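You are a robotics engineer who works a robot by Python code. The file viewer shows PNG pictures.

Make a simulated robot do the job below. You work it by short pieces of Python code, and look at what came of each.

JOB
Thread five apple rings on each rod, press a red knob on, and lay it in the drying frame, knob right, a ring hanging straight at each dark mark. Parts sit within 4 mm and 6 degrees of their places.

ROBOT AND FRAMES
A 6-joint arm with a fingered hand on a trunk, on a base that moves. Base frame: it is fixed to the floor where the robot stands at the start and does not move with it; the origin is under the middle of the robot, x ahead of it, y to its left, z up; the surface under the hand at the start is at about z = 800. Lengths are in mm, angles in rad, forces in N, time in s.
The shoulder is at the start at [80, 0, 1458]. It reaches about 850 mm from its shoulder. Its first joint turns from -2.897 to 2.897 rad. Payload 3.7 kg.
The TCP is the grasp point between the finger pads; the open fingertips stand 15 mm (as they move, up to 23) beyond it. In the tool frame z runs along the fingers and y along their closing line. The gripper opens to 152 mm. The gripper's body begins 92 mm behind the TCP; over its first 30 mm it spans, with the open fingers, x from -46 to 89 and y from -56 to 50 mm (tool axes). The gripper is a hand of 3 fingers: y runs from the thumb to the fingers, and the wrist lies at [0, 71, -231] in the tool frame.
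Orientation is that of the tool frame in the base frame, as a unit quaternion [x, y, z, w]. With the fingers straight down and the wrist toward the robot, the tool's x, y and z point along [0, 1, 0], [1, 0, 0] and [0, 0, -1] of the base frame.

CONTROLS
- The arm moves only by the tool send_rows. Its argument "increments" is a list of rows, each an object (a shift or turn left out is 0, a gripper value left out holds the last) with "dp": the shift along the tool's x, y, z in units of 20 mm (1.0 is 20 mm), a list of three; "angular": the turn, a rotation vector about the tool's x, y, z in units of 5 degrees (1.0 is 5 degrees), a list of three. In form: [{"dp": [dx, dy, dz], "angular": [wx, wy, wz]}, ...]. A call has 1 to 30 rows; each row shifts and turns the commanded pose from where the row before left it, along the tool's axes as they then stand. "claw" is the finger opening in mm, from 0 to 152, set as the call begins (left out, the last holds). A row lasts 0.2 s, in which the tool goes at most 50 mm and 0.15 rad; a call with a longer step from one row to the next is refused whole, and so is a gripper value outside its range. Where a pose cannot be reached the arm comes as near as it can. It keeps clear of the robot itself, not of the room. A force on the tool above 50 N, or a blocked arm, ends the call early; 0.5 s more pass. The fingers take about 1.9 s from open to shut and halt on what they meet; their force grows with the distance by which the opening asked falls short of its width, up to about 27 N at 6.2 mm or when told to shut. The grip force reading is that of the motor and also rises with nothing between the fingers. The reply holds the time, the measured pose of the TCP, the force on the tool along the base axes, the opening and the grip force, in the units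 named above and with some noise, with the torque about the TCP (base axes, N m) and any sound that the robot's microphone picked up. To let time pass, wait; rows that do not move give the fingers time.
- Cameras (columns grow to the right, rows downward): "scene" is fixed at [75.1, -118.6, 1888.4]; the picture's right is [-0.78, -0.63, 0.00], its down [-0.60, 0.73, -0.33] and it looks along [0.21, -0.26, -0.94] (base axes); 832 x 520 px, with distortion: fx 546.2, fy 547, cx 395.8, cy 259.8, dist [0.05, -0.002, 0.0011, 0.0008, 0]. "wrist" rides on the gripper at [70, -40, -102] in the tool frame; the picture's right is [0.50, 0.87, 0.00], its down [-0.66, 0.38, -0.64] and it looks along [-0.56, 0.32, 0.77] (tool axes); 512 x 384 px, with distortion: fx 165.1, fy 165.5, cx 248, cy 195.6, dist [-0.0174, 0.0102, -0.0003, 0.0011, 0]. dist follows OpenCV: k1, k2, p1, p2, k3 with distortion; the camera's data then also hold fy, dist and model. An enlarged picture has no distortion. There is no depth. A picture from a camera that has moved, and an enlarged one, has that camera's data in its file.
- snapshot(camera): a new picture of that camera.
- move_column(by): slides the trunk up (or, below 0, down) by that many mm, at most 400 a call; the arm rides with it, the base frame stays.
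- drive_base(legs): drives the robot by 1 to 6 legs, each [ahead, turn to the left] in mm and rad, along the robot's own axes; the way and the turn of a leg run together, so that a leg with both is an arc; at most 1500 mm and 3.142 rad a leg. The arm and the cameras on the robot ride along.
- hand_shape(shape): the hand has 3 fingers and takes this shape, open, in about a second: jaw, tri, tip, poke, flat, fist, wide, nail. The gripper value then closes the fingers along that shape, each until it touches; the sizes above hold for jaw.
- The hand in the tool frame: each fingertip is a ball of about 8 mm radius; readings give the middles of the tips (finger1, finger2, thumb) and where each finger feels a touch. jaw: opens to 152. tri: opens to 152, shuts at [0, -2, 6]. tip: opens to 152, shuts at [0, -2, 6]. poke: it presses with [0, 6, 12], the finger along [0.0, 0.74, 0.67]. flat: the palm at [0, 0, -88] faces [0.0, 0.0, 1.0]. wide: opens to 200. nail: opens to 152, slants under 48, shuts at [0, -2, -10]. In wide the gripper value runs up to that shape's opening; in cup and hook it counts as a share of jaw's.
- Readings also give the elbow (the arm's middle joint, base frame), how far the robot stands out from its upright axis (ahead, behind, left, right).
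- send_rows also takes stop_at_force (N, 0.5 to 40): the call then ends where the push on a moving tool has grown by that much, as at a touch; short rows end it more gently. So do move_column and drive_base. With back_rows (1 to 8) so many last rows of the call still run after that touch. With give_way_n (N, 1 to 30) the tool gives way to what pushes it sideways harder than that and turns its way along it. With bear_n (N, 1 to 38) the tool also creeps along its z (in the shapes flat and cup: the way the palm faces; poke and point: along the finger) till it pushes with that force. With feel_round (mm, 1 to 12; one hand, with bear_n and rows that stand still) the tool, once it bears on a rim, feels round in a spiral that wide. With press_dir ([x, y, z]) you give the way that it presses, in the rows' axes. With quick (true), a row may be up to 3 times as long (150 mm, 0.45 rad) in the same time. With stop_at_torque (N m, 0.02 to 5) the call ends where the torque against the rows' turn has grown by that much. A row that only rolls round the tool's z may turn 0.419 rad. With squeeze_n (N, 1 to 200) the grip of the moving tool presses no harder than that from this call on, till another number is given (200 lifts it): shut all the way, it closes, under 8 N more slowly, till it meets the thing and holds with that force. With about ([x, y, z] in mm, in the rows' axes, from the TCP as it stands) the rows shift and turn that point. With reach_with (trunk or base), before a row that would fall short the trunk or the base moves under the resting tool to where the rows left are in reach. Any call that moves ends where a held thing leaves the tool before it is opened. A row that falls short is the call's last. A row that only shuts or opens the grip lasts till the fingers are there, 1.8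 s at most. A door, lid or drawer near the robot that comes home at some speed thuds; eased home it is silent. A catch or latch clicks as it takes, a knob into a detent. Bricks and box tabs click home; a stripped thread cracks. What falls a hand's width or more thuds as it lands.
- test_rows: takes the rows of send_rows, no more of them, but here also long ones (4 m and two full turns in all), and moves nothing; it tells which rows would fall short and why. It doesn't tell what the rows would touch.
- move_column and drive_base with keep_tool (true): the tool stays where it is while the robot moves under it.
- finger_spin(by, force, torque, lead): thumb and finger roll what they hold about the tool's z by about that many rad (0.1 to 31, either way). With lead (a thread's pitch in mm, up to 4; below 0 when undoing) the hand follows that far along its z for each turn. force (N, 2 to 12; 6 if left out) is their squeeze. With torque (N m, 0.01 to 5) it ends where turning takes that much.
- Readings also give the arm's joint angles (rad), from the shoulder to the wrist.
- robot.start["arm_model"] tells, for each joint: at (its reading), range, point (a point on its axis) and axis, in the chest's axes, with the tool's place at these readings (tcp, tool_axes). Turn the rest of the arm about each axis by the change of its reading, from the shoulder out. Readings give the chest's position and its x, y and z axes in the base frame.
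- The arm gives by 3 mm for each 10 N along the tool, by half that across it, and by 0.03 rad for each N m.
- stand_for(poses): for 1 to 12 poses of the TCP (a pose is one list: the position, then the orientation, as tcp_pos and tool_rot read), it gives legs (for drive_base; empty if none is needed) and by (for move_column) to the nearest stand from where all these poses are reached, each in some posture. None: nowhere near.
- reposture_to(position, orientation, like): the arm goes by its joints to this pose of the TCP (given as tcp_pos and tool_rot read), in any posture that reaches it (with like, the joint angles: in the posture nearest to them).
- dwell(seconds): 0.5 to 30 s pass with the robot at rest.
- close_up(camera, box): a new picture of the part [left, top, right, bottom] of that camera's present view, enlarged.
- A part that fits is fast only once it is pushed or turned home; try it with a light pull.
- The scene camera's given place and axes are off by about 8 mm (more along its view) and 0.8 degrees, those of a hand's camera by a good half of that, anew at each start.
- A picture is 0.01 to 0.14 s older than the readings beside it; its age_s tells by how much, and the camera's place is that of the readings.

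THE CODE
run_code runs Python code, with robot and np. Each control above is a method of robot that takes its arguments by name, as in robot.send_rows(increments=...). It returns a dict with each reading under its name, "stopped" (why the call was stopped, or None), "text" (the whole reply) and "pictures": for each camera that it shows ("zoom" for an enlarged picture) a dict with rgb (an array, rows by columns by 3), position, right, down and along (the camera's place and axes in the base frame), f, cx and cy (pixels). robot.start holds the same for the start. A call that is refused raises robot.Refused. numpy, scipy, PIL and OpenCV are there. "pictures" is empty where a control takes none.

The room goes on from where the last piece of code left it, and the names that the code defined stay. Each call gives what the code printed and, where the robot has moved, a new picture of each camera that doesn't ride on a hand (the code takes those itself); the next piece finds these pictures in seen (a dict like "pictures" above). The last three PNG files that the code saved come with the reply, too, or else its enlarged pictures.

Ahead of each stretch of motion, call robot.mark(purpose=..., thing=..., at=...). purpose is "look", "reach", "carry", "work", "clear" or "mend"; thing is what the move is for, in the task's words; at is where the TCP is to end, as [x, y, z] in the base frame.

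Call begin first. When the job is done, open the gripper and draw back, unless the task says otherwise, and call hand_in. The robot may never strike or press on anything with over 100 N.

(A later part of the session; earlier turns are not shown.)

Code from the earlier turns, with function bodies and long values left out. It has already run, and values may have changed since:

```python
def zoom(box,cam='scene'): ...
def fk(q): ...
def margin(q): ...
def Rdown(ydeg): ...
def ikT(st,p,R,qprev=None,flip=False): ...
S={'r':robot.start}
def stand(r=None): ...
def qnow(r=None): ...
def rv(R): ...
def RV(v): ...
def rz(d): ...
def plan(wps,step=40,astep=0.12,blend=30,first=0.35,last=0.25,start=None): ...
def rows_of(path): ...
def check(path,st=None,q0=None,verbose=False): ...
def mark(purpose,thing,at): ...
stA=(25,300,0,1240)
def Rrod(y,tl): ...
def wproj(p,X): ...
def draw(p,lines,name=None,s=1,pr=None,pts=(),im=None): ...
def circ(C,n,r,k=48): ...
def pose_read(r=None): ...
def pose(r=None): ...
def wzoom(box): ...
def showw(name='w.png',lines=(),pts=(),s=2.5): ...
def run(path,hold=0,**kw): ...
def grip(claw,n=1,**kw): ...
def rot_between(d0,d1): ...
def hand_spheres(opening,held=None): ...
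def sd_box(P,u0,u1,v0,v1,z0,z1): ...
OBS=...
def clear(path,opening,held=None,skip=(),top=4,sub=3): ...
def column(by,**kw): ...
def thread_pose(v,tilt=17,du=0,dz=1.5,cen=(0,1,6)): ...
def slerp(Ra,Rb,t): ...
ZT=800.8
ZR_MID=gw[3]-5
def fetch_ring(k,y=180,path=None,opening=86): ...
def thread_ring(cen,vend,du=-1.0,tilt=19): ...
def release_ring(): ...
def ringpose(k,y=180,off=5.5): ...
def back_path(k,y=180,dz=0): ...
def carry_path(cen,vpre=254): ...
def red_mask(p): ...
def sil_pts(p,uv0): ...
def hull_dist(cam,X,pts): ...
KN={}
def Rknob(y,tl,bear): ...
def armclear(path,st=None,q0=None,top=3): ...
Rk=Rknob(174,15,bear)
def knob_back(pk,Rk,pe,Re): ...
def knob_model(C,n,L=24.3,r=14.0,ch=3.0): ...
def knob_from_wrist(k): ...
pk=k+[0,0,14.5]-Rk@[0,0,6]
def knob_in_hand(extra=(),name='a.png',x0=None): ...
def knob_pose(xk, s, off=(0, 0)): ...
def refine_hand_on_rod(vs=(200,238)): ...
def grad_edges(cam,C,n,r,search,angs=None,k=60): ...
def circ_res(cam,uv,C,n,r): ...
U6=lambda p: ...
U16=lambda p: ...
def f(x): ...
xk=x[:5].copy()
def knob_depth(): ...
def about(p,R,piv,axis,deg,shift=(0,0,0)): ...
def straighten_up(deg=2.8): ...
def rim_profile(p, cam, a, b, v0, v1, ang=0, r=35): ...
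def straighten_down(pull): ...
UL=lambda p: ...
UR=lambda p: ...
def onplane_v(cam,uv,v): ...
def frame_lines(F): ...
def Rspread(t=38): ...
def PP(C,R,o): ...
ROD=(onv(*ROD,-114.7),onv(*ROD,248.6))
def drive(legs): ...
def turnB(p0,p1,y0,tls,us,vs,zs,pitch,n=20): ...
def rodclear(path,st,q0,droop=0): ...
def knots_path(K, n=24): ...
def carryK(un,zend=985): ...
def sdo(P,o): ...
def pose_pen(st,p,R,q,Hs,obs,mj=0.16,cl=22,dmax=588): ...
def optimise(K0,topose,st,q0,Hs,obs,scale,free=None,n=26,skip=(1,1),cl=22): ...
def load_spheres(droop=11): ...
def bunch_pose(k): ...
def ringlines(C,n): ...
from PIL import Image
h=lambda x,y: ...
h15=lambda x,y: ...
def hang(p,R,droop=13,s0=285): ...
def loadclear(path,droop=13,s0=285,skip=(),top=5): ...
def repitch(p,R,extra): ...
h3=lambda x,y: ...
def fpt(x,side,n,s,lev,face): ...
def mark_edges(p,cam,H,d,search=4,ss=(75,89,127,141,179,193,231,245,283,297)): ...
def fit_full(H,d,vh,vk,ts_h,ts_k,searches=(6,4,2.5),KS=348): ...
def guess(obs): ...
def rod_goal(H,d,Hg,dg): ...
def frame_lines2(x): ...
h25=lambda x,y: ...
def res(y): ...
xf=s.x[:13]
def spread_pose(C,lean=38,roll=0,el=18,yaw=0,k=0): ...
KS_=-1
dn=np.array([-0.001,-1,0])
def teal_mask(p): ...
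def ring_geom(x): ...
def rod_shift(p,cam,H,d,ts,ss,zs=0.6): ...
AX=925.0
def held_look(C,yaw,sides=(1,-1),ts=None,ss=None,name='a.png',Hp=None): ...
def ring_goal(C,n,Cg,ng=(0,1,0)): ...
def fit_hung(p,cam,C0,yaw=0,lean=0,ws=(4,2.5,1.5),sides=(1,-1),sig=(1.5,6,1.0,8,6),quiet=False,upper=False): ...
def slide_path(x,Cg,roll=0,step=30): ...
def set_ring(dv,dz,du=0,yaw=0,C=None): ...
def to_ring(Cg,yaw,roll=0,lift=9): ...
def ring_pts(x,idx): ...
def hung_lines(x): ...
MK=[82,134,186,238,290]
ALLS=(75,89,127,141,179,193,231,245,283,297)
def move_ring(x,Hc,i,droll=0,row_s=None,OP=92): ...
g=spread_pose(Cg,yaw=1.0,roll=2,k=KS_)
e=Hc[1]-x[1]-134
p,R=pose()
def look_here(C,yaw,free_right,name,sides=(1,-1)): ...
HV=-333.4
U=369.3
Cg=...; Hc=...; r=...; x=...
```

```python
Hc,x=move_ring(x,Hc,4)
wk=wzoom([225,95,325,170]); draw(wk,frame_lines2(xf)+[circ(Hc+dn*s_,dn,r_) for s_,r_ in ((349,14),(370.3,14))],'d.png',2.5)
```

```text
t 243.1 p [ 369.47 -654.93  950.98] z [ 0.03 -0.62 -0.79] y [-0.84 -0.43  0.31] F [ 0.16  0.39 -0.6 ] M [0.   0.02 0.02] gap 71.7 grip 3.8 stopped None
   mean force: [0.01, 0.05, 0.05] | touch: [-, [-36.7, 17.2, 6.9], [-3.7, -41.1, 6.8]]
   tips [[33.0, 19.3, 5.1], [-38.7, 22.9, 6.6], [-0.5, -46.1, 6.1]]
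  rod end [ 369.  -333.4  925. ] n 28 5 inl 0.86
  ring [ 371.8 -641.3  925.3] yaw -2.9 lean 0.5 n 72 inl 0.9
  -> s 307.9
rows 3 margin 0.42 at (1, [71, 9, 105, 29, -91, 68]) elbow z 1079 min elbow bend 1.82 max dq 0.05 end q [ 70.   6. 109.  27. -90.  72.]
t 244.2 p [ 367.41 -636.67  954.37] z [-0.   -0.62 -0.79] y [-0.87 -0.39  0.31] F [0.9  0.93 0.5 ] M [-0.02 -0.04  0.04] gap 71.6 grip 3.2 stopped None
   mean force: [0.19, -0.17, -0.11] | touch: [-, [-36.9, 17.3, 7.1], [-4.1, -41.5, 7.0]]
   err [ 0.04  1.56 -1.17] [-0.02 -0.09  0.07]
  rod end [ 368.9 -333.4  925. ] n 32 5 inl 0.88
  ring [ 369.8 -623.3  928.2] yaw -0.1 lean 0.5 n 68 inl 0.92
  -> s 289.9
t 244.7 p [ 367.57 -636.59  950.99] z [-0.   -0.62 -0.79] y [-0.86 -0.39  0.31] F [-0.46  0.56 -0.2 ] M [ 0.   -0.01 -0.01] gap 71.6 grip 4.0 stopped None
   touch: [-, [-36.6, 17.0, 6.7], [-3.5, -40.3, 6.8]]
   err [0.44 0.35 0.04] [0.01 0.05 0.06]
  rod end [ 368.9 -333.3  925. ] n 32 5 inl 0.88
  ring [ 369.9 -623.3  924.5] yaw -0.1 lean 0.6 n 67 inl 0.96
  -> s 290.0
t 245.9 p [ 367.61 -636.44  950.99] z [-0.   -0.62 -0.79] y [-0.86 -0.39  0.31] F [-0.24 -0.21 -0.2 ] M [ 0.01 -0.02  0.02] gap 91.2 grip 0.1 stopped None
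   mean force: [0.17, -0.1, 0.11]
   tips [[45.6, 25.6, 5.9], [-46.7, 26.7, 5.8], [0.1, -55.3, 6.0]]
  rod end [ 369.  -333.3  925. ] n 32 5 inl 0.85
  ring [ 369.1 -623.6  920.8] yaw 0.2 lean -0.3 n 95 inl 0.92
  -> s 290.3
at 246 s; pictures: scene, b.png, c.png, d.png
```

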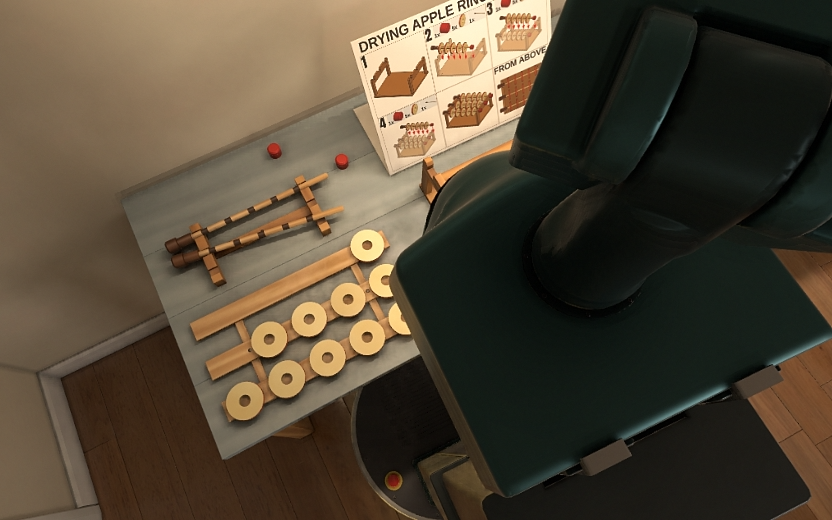

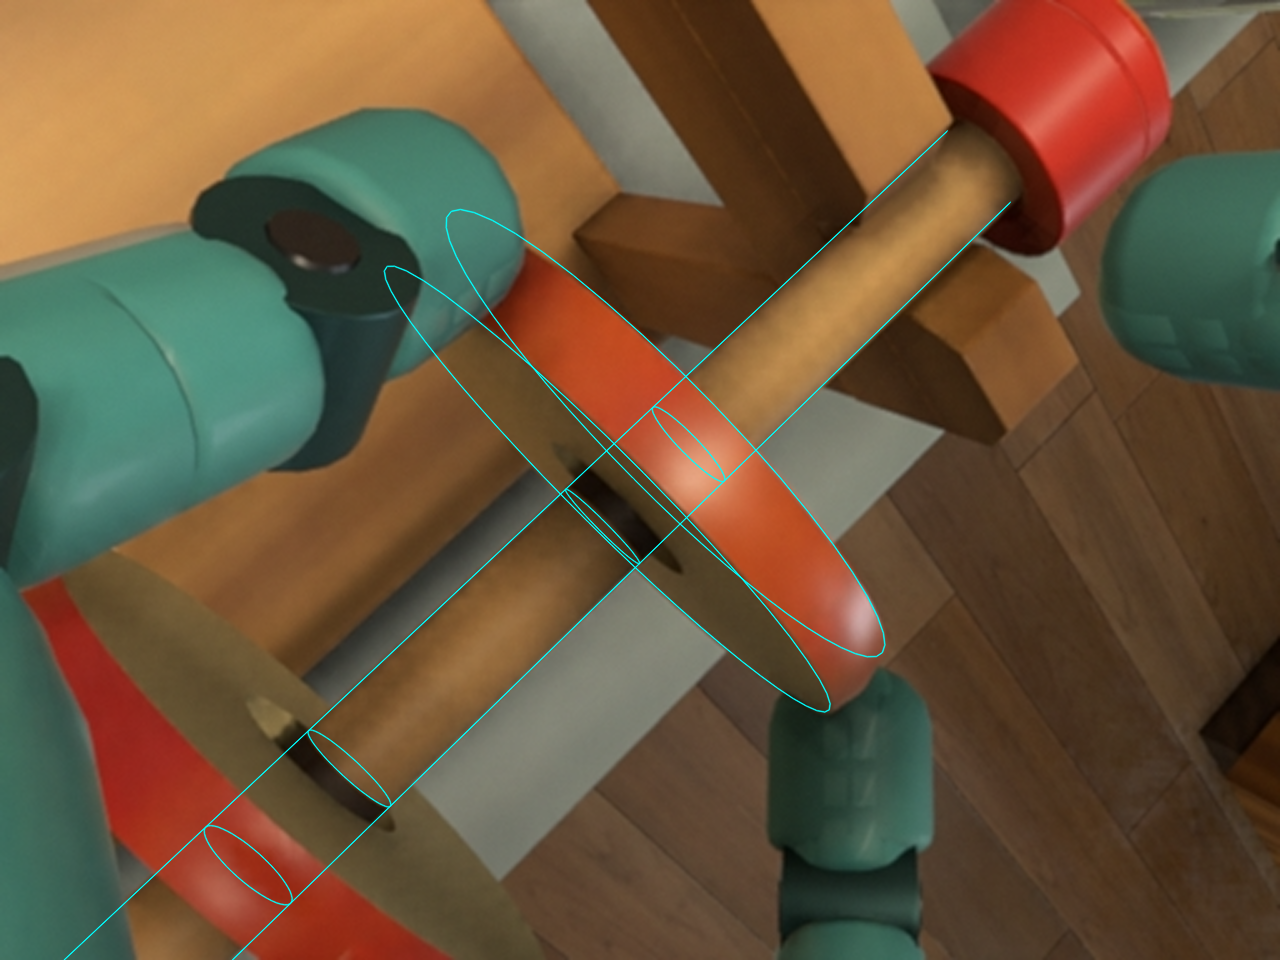

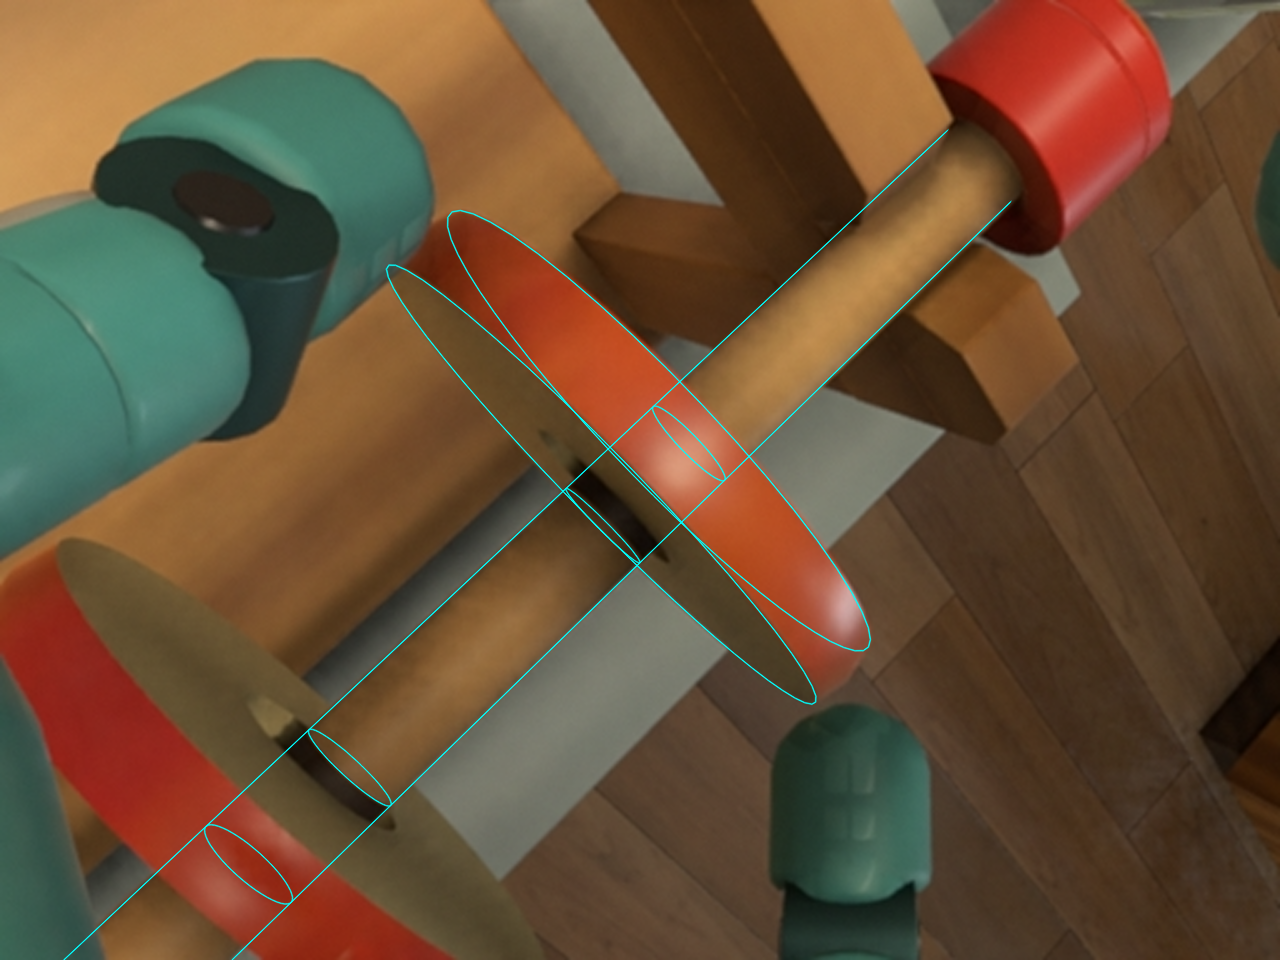

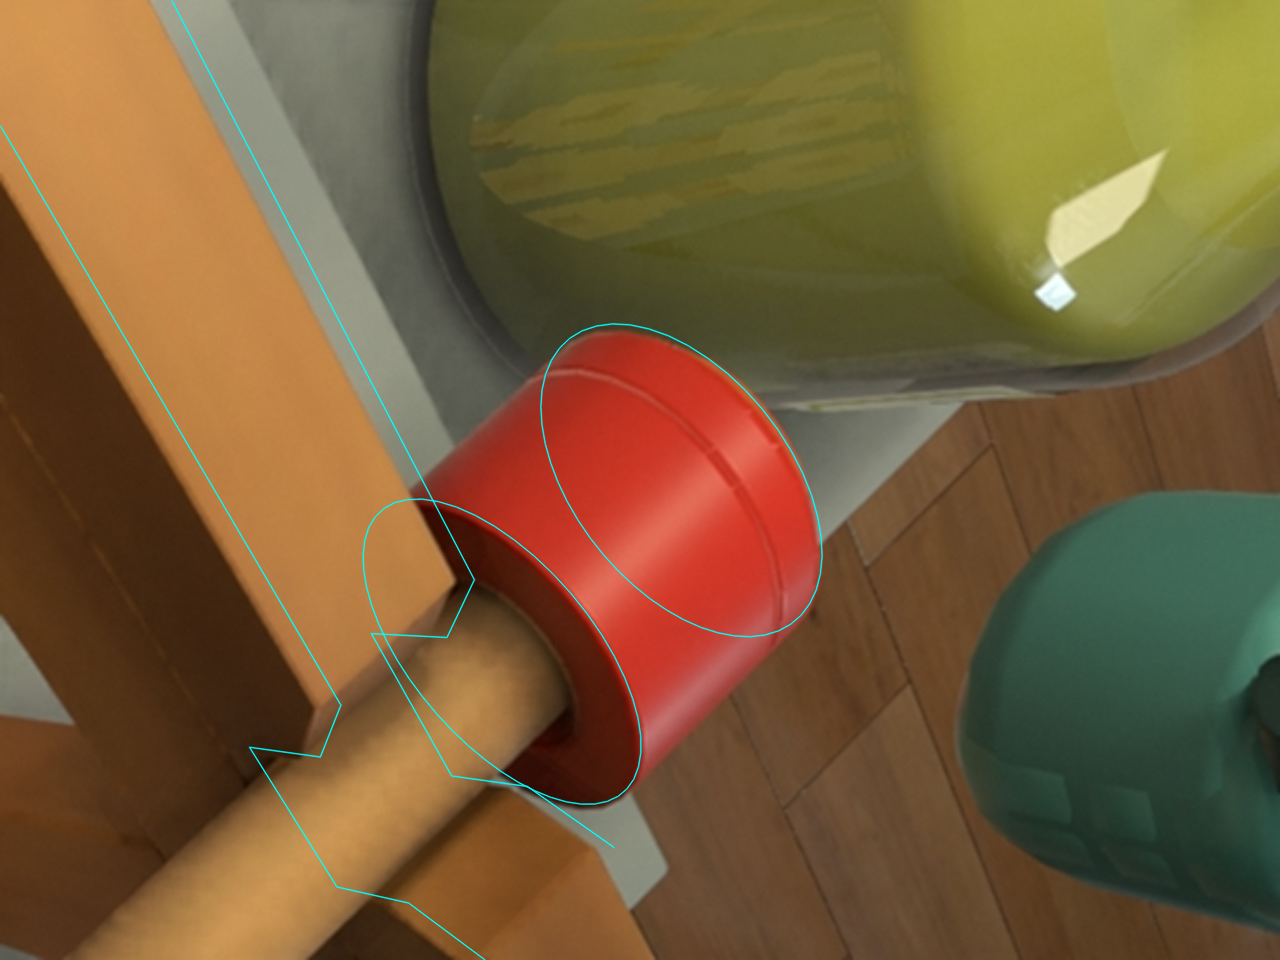

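```python
print(Rk.round(3),pk,Rk.T@[0,0,-1],xk,ROD,ZR_MID,stA)
OBS['rodF0']=('c',[369,HV,AX],[369,HV-372,AX],6); OBS.pop('row',None)
for i,m_ in enumerate(MK): OBS[f'F0r{i}']=('c',[369,HV-m_+4.5,AX-5],[369,HV-m_-4.5,AX-5],35)
OBS['card']=('b',635,830,-750,-318,801.8,1131.8)
def mg(st,p,R,q=None):
    q=ikT(st,p,R,q); return None if q is None else round(float(margin(q)),2)
print('threading etc from candidate stands')
for (u,v) in ((25,301),(20,280),(20,265)):
    for zc in (1180,1220,1260,1300):
        st_=(u,v,0,zc)
        print((u,v,zc),'rings',[mg(st_,*ringpose(k)) for k in (14,9,8,7,6,0,1,2,3,4)],'thread',[mg(st_,*thread_pose(v_,t_)) for v_,t_ in ((290,12),(254,12),(190,19))],'knob',[mg(st_,*knob_pose(xk,s_)) for s_ in (20,-18)],'slat',mg(st_,np.array([505,140,830.]),Rk),
          'rod2',[mg(st_,np.array([632,39,833.]),Rrod(-9.5,t_)) for t_ in (33,40)])
```

```text
[[-0.11 -0.96  0.24]
 [-0.99  0.09 -0.09]
 [ 0.06 -0.25 -0.97]] [776.22  53.64 821.1 ] [-0.06  0.25  0.97] [-0.34  1.49  6.5  -0.22 -0.  ] (array([ 608.72, -114.7 ,  815.39]), array([593.47, 248.6 , 837.46])) 818.9013671220499 (25, 300, 0, 1240)
threading etc from candidate stands
(25, 301, 1180) rings [0.33, 0.44, 0.26, 0.16, 0.1, -0.04, -0.04, 0.01, 0.1, 0.25] thread [0.45, 0.51, 0.65] knob [0.6, 0.66] slat 0.12 rod2 [-0.15, -0.1]
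(25, 301, 1220) rings [None, 0.54, 0.36, 0.27, 0.23, 0.08, 0.1, 0.12, 0.2, 0.35] thread [0.32, 0.38, 0.55] knob [0.47, 0.53] slat 0.16 rod2 [-0.04, 0.02]
(25, 301, 1260) rings [None, 0.66, 0.46, 0.38, 0.36, 0.18, 0.23, 0.23, 0.3, 0.45] thread [0.16, 0.23, 0.43] knob [0.32, 0.38] slat 0.2 rod2 [0.09, 0.15]
(25, 301, 1300) rings [None, 0.46, 0.57, 0.5, 0.49, 0.29, 0.36, 0.35, 0.41, 0.56] thread [-0.07, 0.02, 0.28] knob [0.13, 0.2] slat 0.25 rod2 [0.24, 0.29]
(20, 280, 1180) rings [0.66, 0.39, 0.24, 0.15, 0.1, -0.04, -0.03, 0.0, 0.08, 0.22] thread [0.4, 0.46, 0.61] knob [0.56, 0.62] slat 0.08 rod2 [-0.17, -0.11]
(20, 280, 1220) rings [0.48, 0.49, 0.34, 0.26, 0.24, 0.05, 0.11, 0.12, 0.18, 0.31] thread [0.26, 0.33, 0.5] knob [0.42, 0.49] slat 0.11 rod2 [-0.06, 0.0]
(20, 280, 1260) rings [None, 0.6, 0.45, 0.38, 0.37, 0.15, 0.25, 0.24, 0.29, 0.41] thread [0.08, 0.17, 0.38] knob [0.27, 0.33] slat 0.14 rod2 [0.07, 0.13]
(20, 280, 1300) rings [None, 0.72, 0.56, 0.5, 0.5, 0.27, 0.39, 0.35, 0.39, 0.52] thread [None, -0.07, 0.23] knob [0.07, 0.14] slat 0.17 rod2 [0.21, 0.27]
(20, 265, 1180) rings [0.6, 0.36, 0.22, 0.14, 0.1, -0.07, -0.04, -0.01, 0.07, 0.19] thread [0.36, 0.43, 0.59] knob [0.53, 0.59] slat 0.05 rod2 [-0.19, -0.13]
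(20, 265, 1220) rings [0.69, 0.45, 0.32, 0.26, 0.24, 0.02, 0.11, 0.11, 0.17, 0.28] thread [0.22, 0.3, 0.48] knob [0.39, 0.46] slat 0.07 rod2 [-0.08, -0.02]
(20, 265, 1260) rings [0.47, 0.56, 0.43, 0.38, 0.37, 0.12, 0.26, 0.23, 0.27, 0.38] thread [0.03, 0.13, 0.35] knob [0.23, 0.3] slat 0.1 rod2 [0.04, 0.11]
(20, 265, 1300) rings [None, 0.68, 0.54, 0.5, 0.46, 0.24, 0.4, 0.35, 0.38, 0.49] thread [None, -0.12, 0.19] knob [0.02, 0.11] slat 0.13 rod2 [0.19, 0.25]
at 246 s; pictures: none, as the robot has not moved
```

```python
st=stand(); print(st, np.degrees(qnow()).round())
def clr(p,R,op,skip=()):
    Hs=hand_spheres(op); P=p+Hs[:,:3]@R.T
    return min((round(float((sdo(P,o)-Hs[:,3]).min())),n) for n,o in OBS.items() if n not in skip)
k3=KN['k3']
for zc in (1416,1310):
  for y in (60,75,90,105,210,225,240):
    out=[]
    for tl,bear in ((0,0),(8,150),(12,150),(8,180)):
        R_=Rknob(y,tl,bear); p_=k3+[0,0,15.5]-R_@[0,0,6]; q=ikT((*st[:3],zc),p_,R_)
        out.append((None if q is None else (round(float(margin(q)),2),int(np.degrees(q[5]))),clr(p_,R_,42,('k3','table'))))
    print(zc,y,out)
print(Rknob(90,12,150)[:,2])
for nm,st_ in (('B',(*st[:3],1310)),('A',(20,275,0,1310))):
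    print(nm,[(y,(lambda q:None if q is None else (round(float(margin(q)),2),int(np.degrees(q[5]))))(ikT(st_,np.array([505,140,835.]),Rdown(y)))) for y in range(0,360,30)])
```

```text
(np.float64(131.22072362086635), np.float64(-211.1283299143348), np.float64(-0.052886556058558055), np.float64(1414.9999999999998)) [ 69.   6. 109.  28. -89.  72.]
1416 60 [(None, (-3, 'rod3')), (None, (-2, 'rod3')), (None, (0, 'rod3')), (None, (-3, 'rod3'))]
1416 75 [(None, (4, 'rod3')), (None, (5, 'rod3')), (None, (4, 'card')), (None, (4, 'rod3'))]
1416 90 [(None, (7, 'card')), (None, (4, 'card')), (None, (2, 'card')), (None, (7, 'card'))]
1416 105 [((0.36, -80), (-1, 'card')), (None, (-9, 'card')), (None, (-14, 'card')), (None, (-1, 'card'))]
1416 210 [((0.74, 129), (-17, 'card')), ((0.6, 127), (-33, 'card')), (None, (-42, 'card')), ((0.6, 131), (-17, 'card'))]
1416 225 [((0.77, 110), (-31, 'card')), (None, (-48, 'card')), (None, (-56, 'card')), ((0.3, 107), (-31, 'card'))]
1416 240 [((0.59, 93), (-43, 'card')), (None, (-59, 'card')), (None, (-67, 'card')), (None, (-43, 'card'))]
1310 60 [((0.14, -59), (-3, 'rod3')), (None, (-2, 'rod3')), (None, (0, 'rod3')), (None, (-3, 'rod3'))]
1310 75 [((0.2, -74), (4, 'rod3')), ((0.32, -72), (5, 'rod3')), (None, (4, 'card')), (None, (4, 'rod3'))]
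1310 90 [((0.3, -89), (7, 'card')), ((0.33, -90), (4, 'card')), ((0.38, -89), (2, 'card')), ((0.34, -87), (7, 'card'))]
1310 105 [((0.42, -102), (-1, 'card')), ((0.41, -105), (-9, 'card')), ((0.43, -106), (-14, 'card')), ((0.41, -103), (-1, 'card'))]
1310 210 [((0.52, 142), (-17, 'card')), ((0.51, 142), (-33, 'card')), ((0.51, 143), (-42, 'card')), ((0.49, 144), (-17, 'card'))]
1310 225 [((0.63, 126), (-31, 'card')), ((0.58, 127), (-48, 'card')), ((0.57, 127), (-56, 'card')), ((0.58, 128), (-31, 'card'))]
1310 240 [((0.51, 112), (-43, 'card')), ((0.48, 112), (-59, 'card')), ((0.48, 111), (-67, 'card')), ((0.48, 113), (-43, 'card'))]
[-0.18  0.1  -0.98]
B [(0, (-0.14, 55)), (30, (-0.25, 23)), (60, (-0.27, -10)), (90, (-0.19, -44)), (120, (-0.02, -74)), (150, (0.23, -101)), (180, (0.49, -127)), (210, (0.26, -157)), (240, (0.05, 169)), (270, (0.57, 137)), (300, (0.33, 110)), (330, (0.07, 84))]
A [(0, (-0.39, -23)), (30, (-0.25, -57)), (60, (-0.02, -85)), (90, (0.25, -110)), (120, (0.51, -136)), (150, (0.08, -167)), (180, (0.21, 159)), (210, (0.45, 130)), (240, (0.19, 104)), (270, (-0.08, 79)), (300, (-0.29, 50)), (330, (-0.41, 14))]
at 246 s; pictures: none, as the robot has not moved
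```

```python
for y in (200,210,220,230,240,255):
    out=[]
    for tl,bear in ((8,-40),(12,-40),(15,-40),(12,-10),(12,-70)):
        R_=Rknob(y,tl,bear); p_=k3+[0,0,16.5]-R_@[0,0,6]; q=ikT(st,p_,R_)
        out.append((None if q is None else (round(float(margin(q)),2),int(np.degrees(q[5]))),clr(p_,R_,42,('k3','table')),clr(p_,R_,42,[n for n in OBS if n!='table'])[0]))
    print(y,out)
pz=zoom([300,110,460,210]); draw(pz,[[[635,-318,801],[830,-318,801]],[[635,-318,801],[635,-500,801]],[[635,-318,801],[730,-318,1120],[830,-318,801]],circ(k3,[0,0,1],14),circ(k3+[0,0,21.3],[0,0,1],14)],'a.png',1.6)
```

```text
200 [((0.46, 145), (6, 'rod3'), 3), ((0.44, 146), (6, 'rod3'), 1), ((0.42, 147), (7, 'rod3'), -1), ((0.59, 138), (8, 'rod3'), 2), ((0.34, 152), (5, 'rod3'), 2)]
210 [((0.72, 130), (5, 'card'), 3), ((0.71, 131), (14, 'card'), 1), ((0.7, 131), (14, 'rod3'), 0), ((0.85, 123), (1, 'card'), 1), ((0.6, 137), (12, 'rod3'), 2)]
220 [((0.94, 118), (-5, 'card'), 3), ((0.94, 118), (7, 'card'), 1), ((0.94, 118), (16, 'card'), 0), ((1.06, 111), (-11, 'card'), 1), ((0.83, 124), (18, 'card'), 3)]
230 [((0.95, 107), (-14, 'card'), 4), ((1.03, 107), (-3, 'card'), 2), ((1.07, 107), (6, 'card'), 0), ((1.03, 100), (-23, 'card'), 1), ((0.94, 112), (12, 'card'), 4)]
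240 [((0.88, 97), (-21, 'card'), 4), ((0.94, 97), (-11, 'card'), 2), ((0.98, 97), (-3, 'card'), 1), ((0.93, 91), (-33, 'card'), 1), ((0.87, 102), (5, 'card'), 3)]
255 [((0.75, 82), (-28, 'card'), 5), ((0.8, 83), (-18, 'card'), 4), ((0.82, 84), (-10, 'card'), 3), ((0.78, 78), (-41, 'card'), 2), ((0.74, 88), (-2, 'card'), 2)]
at 246 s; pictures: a.png
```

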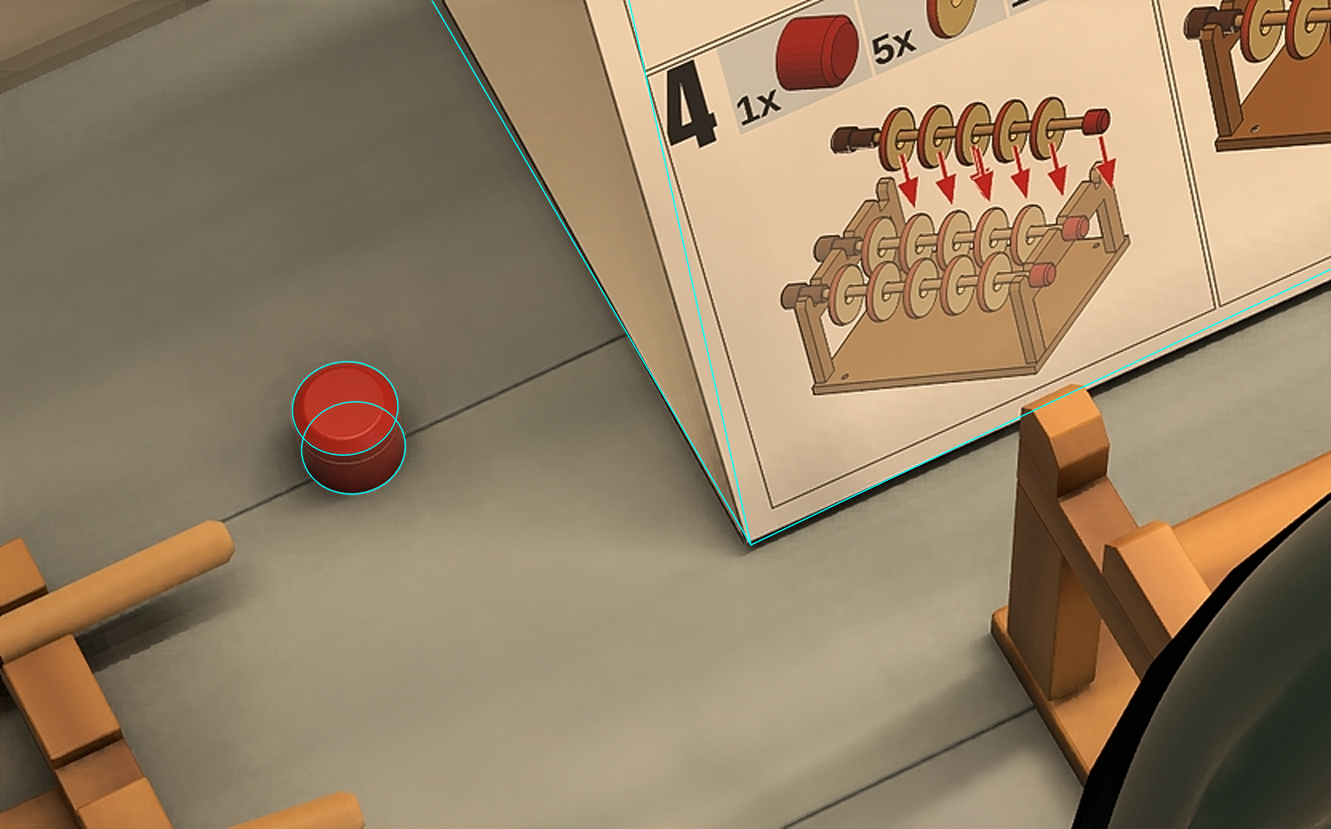

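```python
OBS['card']=('b',635,830,-750,-318,801.8,880); OBS['card2']=('b',657,808,-750,-318,880,980); OBS['card3']=('b',686,778,-750,-318,980,1135)
Rk3=Rknob(215,8,-60); pk3=k3+[0,0,16.8]-Rk3@[0,0,6]
p,R=pose()
wp=[(p+[0,3,42],R),(np.array([440,-540,1020.]),slerp(R,Rk3,0.3)),(np.array([570,-330,1000.]),slerp(R,Rk3,0.75)),(np.array([670,-235,925.]),Rk3),(pk3-Rk3[:,2]*42,Rk3)]
path=plan(wp,blend=30,step=44,astep=0.13,last=0.2)
check(path); clear(path,92,top=5); clear(path[3:],44,top=5); armclear(path); print(robot.test_rows(increments=rows_of(path))['text'][:80])
print([np.round(x_[0]).tolist() for x_ in path[:4]])
```

```text
rows 17 margin 0.13 at (5, [51, 8, 127, 27, -107, 100]) elbow z 1079 min elbow bend 1.25 max dq 0.18 end q [  1.  22.  72.  21. -59. 133.]
  clear [('card3', (-8.5, 11, 21)), ('card2', (-6.0, 13, 2)), ('F0r4', (1.8, 0, 12)), ('card', (13.6, 16, 1)), ('F0r3', (22.2, 3, 6))]
  clear [('card3', (-8.5, 8, 21)), ('card2', (0.1, 10, 3)), ('rod3', (25.1, 13, 6)), ('k3', (27.4, 13, 6)), ('F0r3', (27.8, 0, 6))]
  arm [('col', (3, 0, 0)), ('card3', (22, 17, 6)), ('card2', (70, 17, 6))]
every row is in reach
fingertips at the last pose, as now bent (base frame): [[5
[[368.0, -636.0, 951.0], [368.0, -635.0, 966.0], [373.0, -627.0, 993.0], [399.0, -594.0, 1005.0]]
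at 246 s; pictures: scene
```

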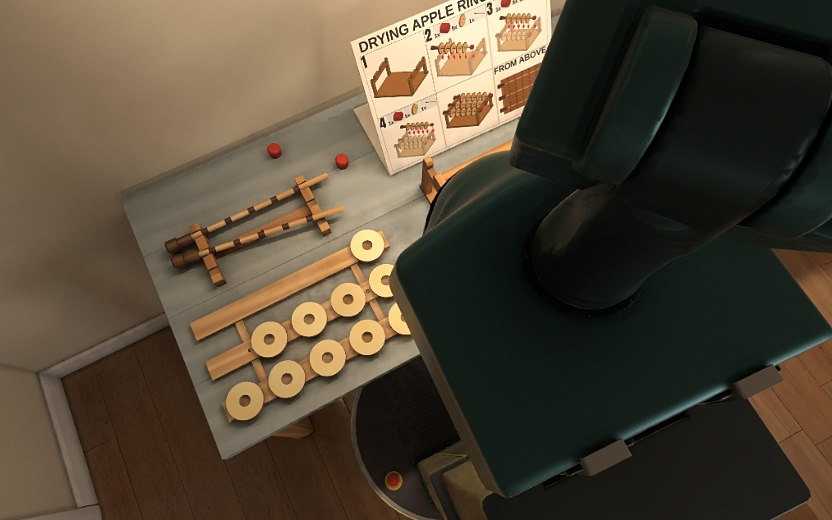

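```python
wp=[(p+[0,3,52],R),(np.array([430,-530,1020.]),slerp(R,Rk3,0.3)),(np.array([535,-300,1000.]),slerp(R,Rk3,0.75)),(np.array([650,-208,925.]),Rk3),(pk3-Rk3[:,2]*42,Rk3)]
path=plan(wp,blend=30,step=44,astep=0.13,last=0.2)
check(path); clear(path[:5],92,top=3); clear(path[3:],44,top=5); armclear(path); t=robot.test_rows(increments=rows_of(path))['text']; print(t[:40]); assert t.startswith('every')
mark('clear','finished rod in the frame',path[3][0]); r=run(path[:4])
mark('reach','red knob',pk3); r=run(plan(wp[1:],blend=30,step=44,astep=0.13,last=0.2,first=0.6),claw=44.,hold=1)
kk=knob_from_wrist(k3); showw(s=2.5,lines=[circ(kk,[0,0,1],14),circ(kk+[0,0,21.3],[0,0,1],14)])
```

```text
rows 18 margin 0.12 at (5, [53, 6, 129, 27, -108, 98]) elbow z 1074 min elbow bend 1.25 max dq 0.20 end q [  1.  22.  72.  21. -59. 133.]
  clear [('F0r4', (1.8, 0, 12)), ('F0r3', (23.4, 0, 14)), ('rodF0', (30.0, 0, 12))]
  clear [('card2', (18.0, 14, 3)), ('rod3', (25.1, 14, 6)), ('k3', (27.4, 14, 6)), ('card3', (28.5, 14, 20)), ('card', (29.8, 14, 2))]
  arm [('col', (3, 0, 0)), ('card3', (22, 18, 6)), ('card2', (70, 18, 6))]
every row is in reach
fingertips at the 
t 247.1 p [ 388.85 -597.97 1009.37] z [ 0.01 -0.57 -0.82] y [-0.86 -0.42  0.28] F [ 0.13 -0.05 -0.5 ] M [-0.01 -0.   -0.02] gap 91.3 grip 0.0 stopped None
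   err [-0.43  0.06  1.56] [-0.14 -0.19  0.22]
t 250.9 p [ 709.06 -232.16  865.61] z [ 0.07 -0.12 -0.99] y [-0.82 -0.57  0.01] F [ 0.87  0.26 -1.  ] M [ 0.   -0.01  0.03] gap 43.7 grip 0.1 stopped None
   err [ 2.79 -2.49  1.35] [ 0.02 -0.08 -0.25]
  knob [ 710.62 -234.95    2.58] 0.4941811920606938
at 251 s; pictures: scene, w.png
```

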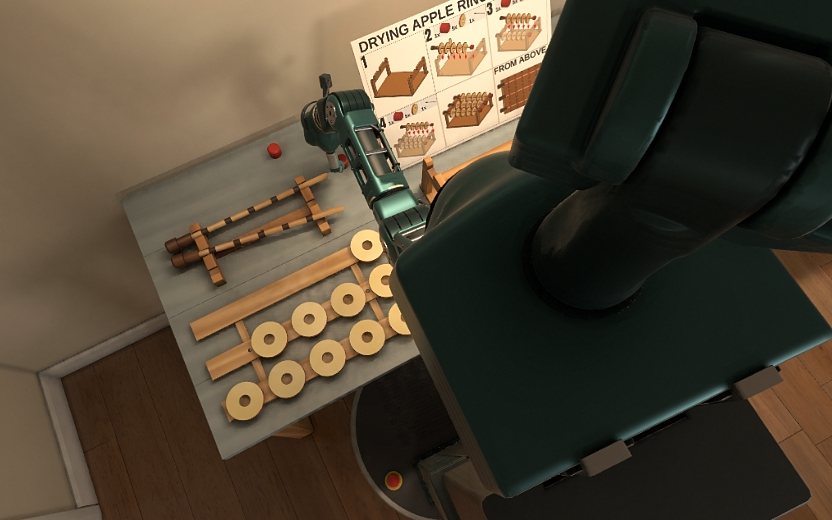

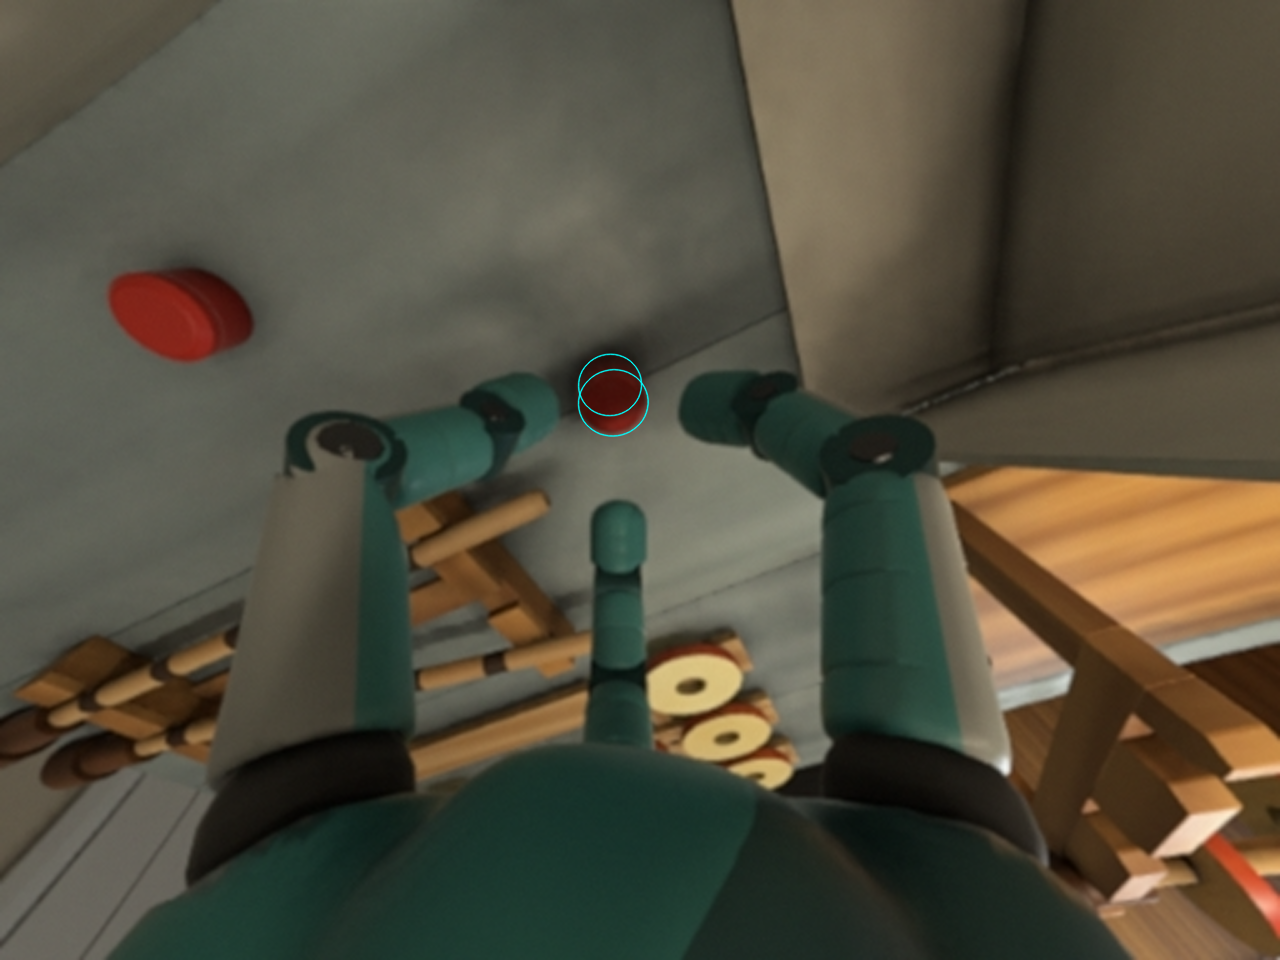

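```python
c=wproj(S['w'],[kk+[0,0,12]])[0]; z_=wzoom([c[0]-40,c[1]-30,c[0]+40,c[1]+30]); z2=dict(z_); z2['rgb']=np.clip(z_['rgb']*2.2,0,255).astype(np.uint8)
draw(z2,[circ(kk,[0,0,1],14),circ(kk+[0,0,21.3],[0,0,1],14),circ(kk+[0,0,24.3],[0,0,1],11)],'a.png',2)
print(pose_read(S['r'])[0],pose()[0]); print(knob_from_wrist(KN['k2']))
```

```text
[ 711.17 -233.99  866.3 ] [ 709.06 -232.16  865.61]
  knob [ 805.22 -114.16    3.11] 0.6817471958435255
[ 805.22 -114.16  800.8 ]
at 251 s; pictures: a.png
```

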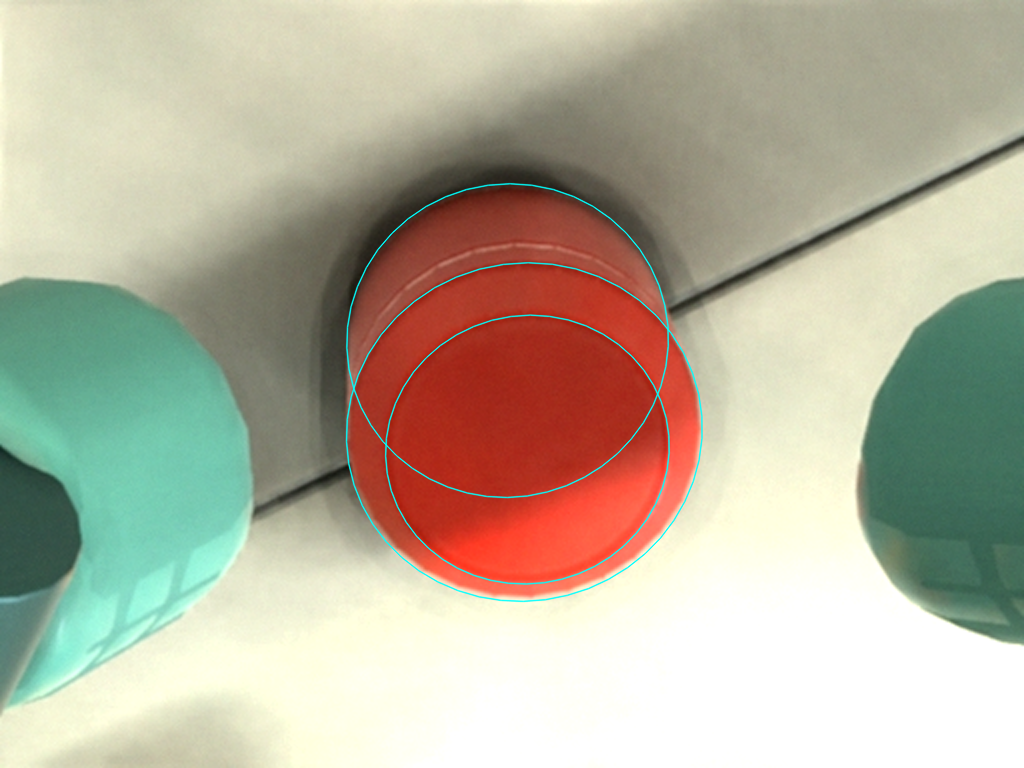

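```python
p,R=pose(); pk3=kk+[0,0,17.0]-Rk3@[0,0,6]
path=plan([(pk3-Rk3[:,2]*15,Rk3),(pk3,Rk3)],step=14,blend=5,first=0.6,last=0.25); clear(path,44,skip=('k3',))
mark('reach','red knob',pk3); r=run(path,stop_at_force=4)
if not r['stopped']:
    r=grip(16,squeeze_n=8); print(r['touch'])
    x3=knob_in_hand(x0=np.r_[0,0,10.8,rv(rot_between(np.array([0,0,1.]),pose()[1].T@[0,0,-1]))[:2]])
    print(pose()[1].T@[0,0,-1],RV([x3[3],x3[4],0])[:,2])
```

```text
clear [('table', (4.1, 4, 6)), ('rod3', (14.8, 4, 7)), ('card', (15.0, 4, 3)), ('card2', (15.9, 3, 3))]
t 253.0 p [ 710.29 -234.55  824.1 ] z [ 0.07 -0.12 -0.99] y [-0.82 -0.57  0.01] F [-0.1  -1.02  0.1 ] M [ 0.01  0.   -0.01] gap 43.7 grip 0.0 stopped None
   err [ 0.26 -0.94  1.02] [-0.01 -0.02 -0.28]
t 254.1 p [ 710.42 -234.73  824.34] z [ 0.07 -0.12 -0.99] y [-0.82 -0.57  0.01] F [ 0.66  0.5  -0.4 ] M [ 0.03 -0.01  0.01] gap 25.1 grip 8.1 stopped None
   mean force: [0.02, -0.17, 0.12] | touch: [[12.3, 6.6, 5.3], [-12.2, 6.5, 6.0], [-0.2, -14.5, 5.9]]
   tips [[17.4, 11.5, 6.3], [-17.1, 10.3, 5.5], [-0.1, -20.0, 6.5]]
[[12.3, 6.6, 5.3], [-12.2, 6.5, 6.0], [-0.2, -14.5, 5.9]]
  knob in hand: centre [-0.98  1.21 11.6 ] tilt [-1.6  -7.74] [526] inl 0.54
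[-0.14 -0.01  0.99] [-0.13  0.03  0.99]
at 254 s; pictures: scene, a.png
```

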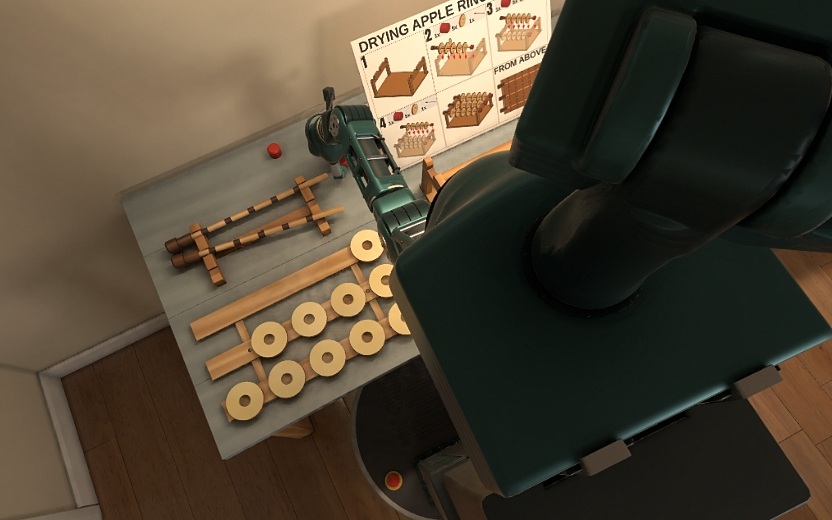

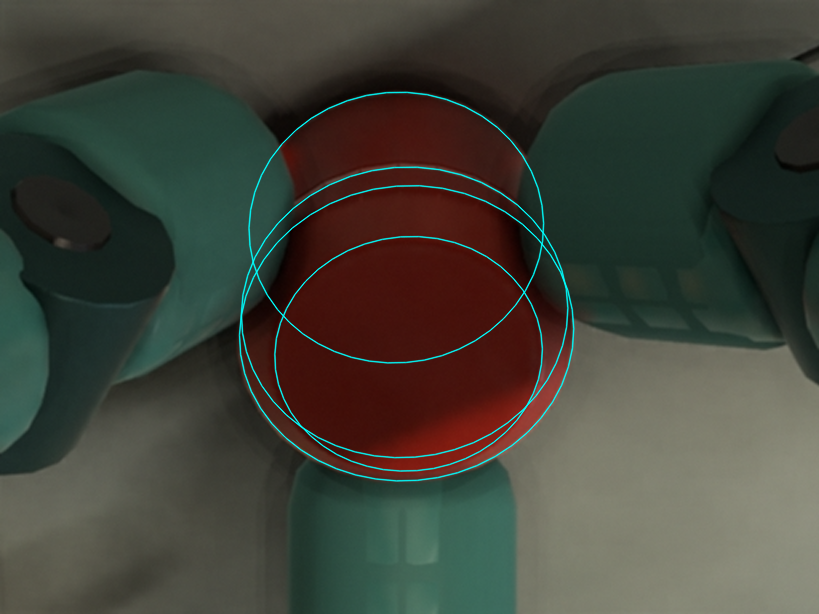

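```python
def sweep(st,legs,n=12):
    u,v,h=st[:3]; out=[(u,v,h)]
    for L_,a in legs:
        for i in range(n):
            da=np.radians(a)/n; u+=L_/n*np.cos(h+da/2); v+=L_/n*np.sin(h+da/2); h+=da; out.append((u,v,h))
    return out
def sweep_check(st,p,R,legs,op,held=None,q=None):
    q=ikT(st,p,R,q); Q0=rz(np.degrees(st[2])); o=np.array([st[0],st[1],0]); Hs=hand_spheres(op,held); P=(p+Hs[:,:3]@R.T-o)@Q0; J=fk(q)[2]+[0,0,st[3]]
    A=np.array([J[1]+(J[2]-J[1])*t for t in (0.5,0.75,1)]+[J[2]+(J[4]-J[2])*t for t in (0.25,0.5,0.75,1)]); P=np.vstack([P,A]); rr=np.r_[Hs[:,3],[68]*7]; best={}; legc=1e9
    sw=sweep(st,legs)
    for i,(u,v,h) in enumerate(sw):
        Q=rz(np.degrees(h)); X=P@Q.T+[u,v,0]
        for n,ob_ in list(OBS.items())+[('side',('b',-2000,900,810,900,0,2000))]:
            if n=='col': continue
            d=(sdo(X,ob_)-rr).min()
            if n not in best or d<best[n][0]: best[n]=(round(d),i)
        Wp=np.array([[a,b,0] for a in (-80,0,80) for b in (-304,304)]+[[268*np.cos(t),268*np.sin(t),0] for t in np.arange(36)*np.pi/18])@Q.T+[u,v,0]
        legc=min(legc,sd_box(Wp+[0,0,100],302,349,156,204,0,770).min(),sd_box(Wp+[0,0,100],302,349,-717,-669,0,770).min())
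    print('  sweep',sorted(best.items(),key=lambda x:x[1][0])[:4],'legs',round(legc),'end',np.round(sw[-1][:2]),np.degrees(sw[-1][2]).round(1))
OBS.pop('k3',None); KN['k2']=np.array([806.3,-115.5,ZT])
st=stand(); p,R=pose(); Q0=rz(np.degrees(st[2]))
ptr=np.array([st[0],st[1],1005])+Q0@[440,-20,0]; Rtr=R
legs=[(-265,-90-np.degrees(st[2])),(-366,0),(85,90)]
sweep_check(st,ptr,Rtr,legs,26,'knob')
path=plan([(p-R[:,2]*50,R),(np.array([640,-215,935.]),R),(ptr,Rtr)],blend=30,step=44,first=0.3)
check(path); clear(path[1:],26,'knob'); armclear(path)
stA=(20,275,0,1310); print([(y,mg(stA,np.array([505,140,838.]),rz(y)@R)) for y in (-20,-10,0,10)], mg(stA,np.array([460,255,900.]),rz(3)@R))
```

```text
sweep [('F0r1', (26, 5)), ('F0r0', (37, 4)), ('card3', (42, 0)), ('railL', (45, 2))] legs 31 end [ 19. 276.] 0.0
rows 8 margin 0.29 at (8, [7, 7, 127, 22, -98, 142]) elbow z 1080 min elbow bend 1.04 max dq 0.26 end q [  7.   7. 127.  22. -98. 142.]
  clear [('table', (11.7, 0, 22)), ('rod3', (16.6, 0, 7)), ('card2', (18.5, 0, 3)), ('card', (18.8, 0, 3))]
  arm [('card3', (19, 0, 6)), ('col', (29, 8, 0)), ('card2', (36, 0, 6))]
[(-20, 0.48), (-10, 0.56), (0, 0.48), (10, 0.4)] 0.29
at 254 s; pictures: none, as the robot has not moved
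```

```python
ptr[2]=1015
path=plan([(p-R[:,2]*50,R),(np.array([640,-215,935.]),R),(ptr,Rtr)],blend=30,step=44,first=0.3); check(path)
mark('carry','red knob to the threading place',[505,140,838])
r=run(path)
if not r['stopped']:
    r=drive(legs); print(r['touch'])
    zf=zoom([395,100,665,330]); Image.fromarray(zf['rgb']).resize((1500,int(1500*zf['rgb'].shape[0]/zf['rgb'].shape[1])),Image.LANCZOS).save('a.png')
```

```text
rows 9 margin 0.25 at (9, [7, 8, 128, 22, -100, 143]) elbow z 1081 min elbow bend 1.04 max dq 0.22 end q [   7.    8.  128.   22. -100.  143.]
t 256.4 p [ 569.3  -253.92 1015.2 ] z [ 0.07 -0.12 -0.99] y [-0.82 -0.57  0.01] F [-0.66 -0.5   1.  ] M [ 0.03 -0.02  0.03] gap 25.2 grip 8.2 stopped None
   touch: [[12.2, 7.2, 5.8], [-11.6, 7.4, 5.6], [0.0, -13.6, 5.4]]
   err [ 2.24 -0.59  0.57] [0.29 0.18 0.06]
t 267.0 p [ 457.57  280.81 1016.83] z [ 0.08 -0.11 -0.99] y [-0.75 -0.66  0.01] F [-0.13  0.05  0.  ] M [-0.01 -0.    0.01] gap 25.6 grip 8.1 stopped None
   touch: [[12.0, 6.5, 5.1], [-12.0, 5.6, 6.0], [0.0, -13.1, 5.3]] | cut short: leg 1
   stand [ 15.2 277.2] 2.8 1417.2999999999997
[[12.0, 6.5, 5.1], [-12.0, 5.6, 6.0], [0.0, -13.1, 5.3]]
at 267 s; pictures: scene, a.png
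```

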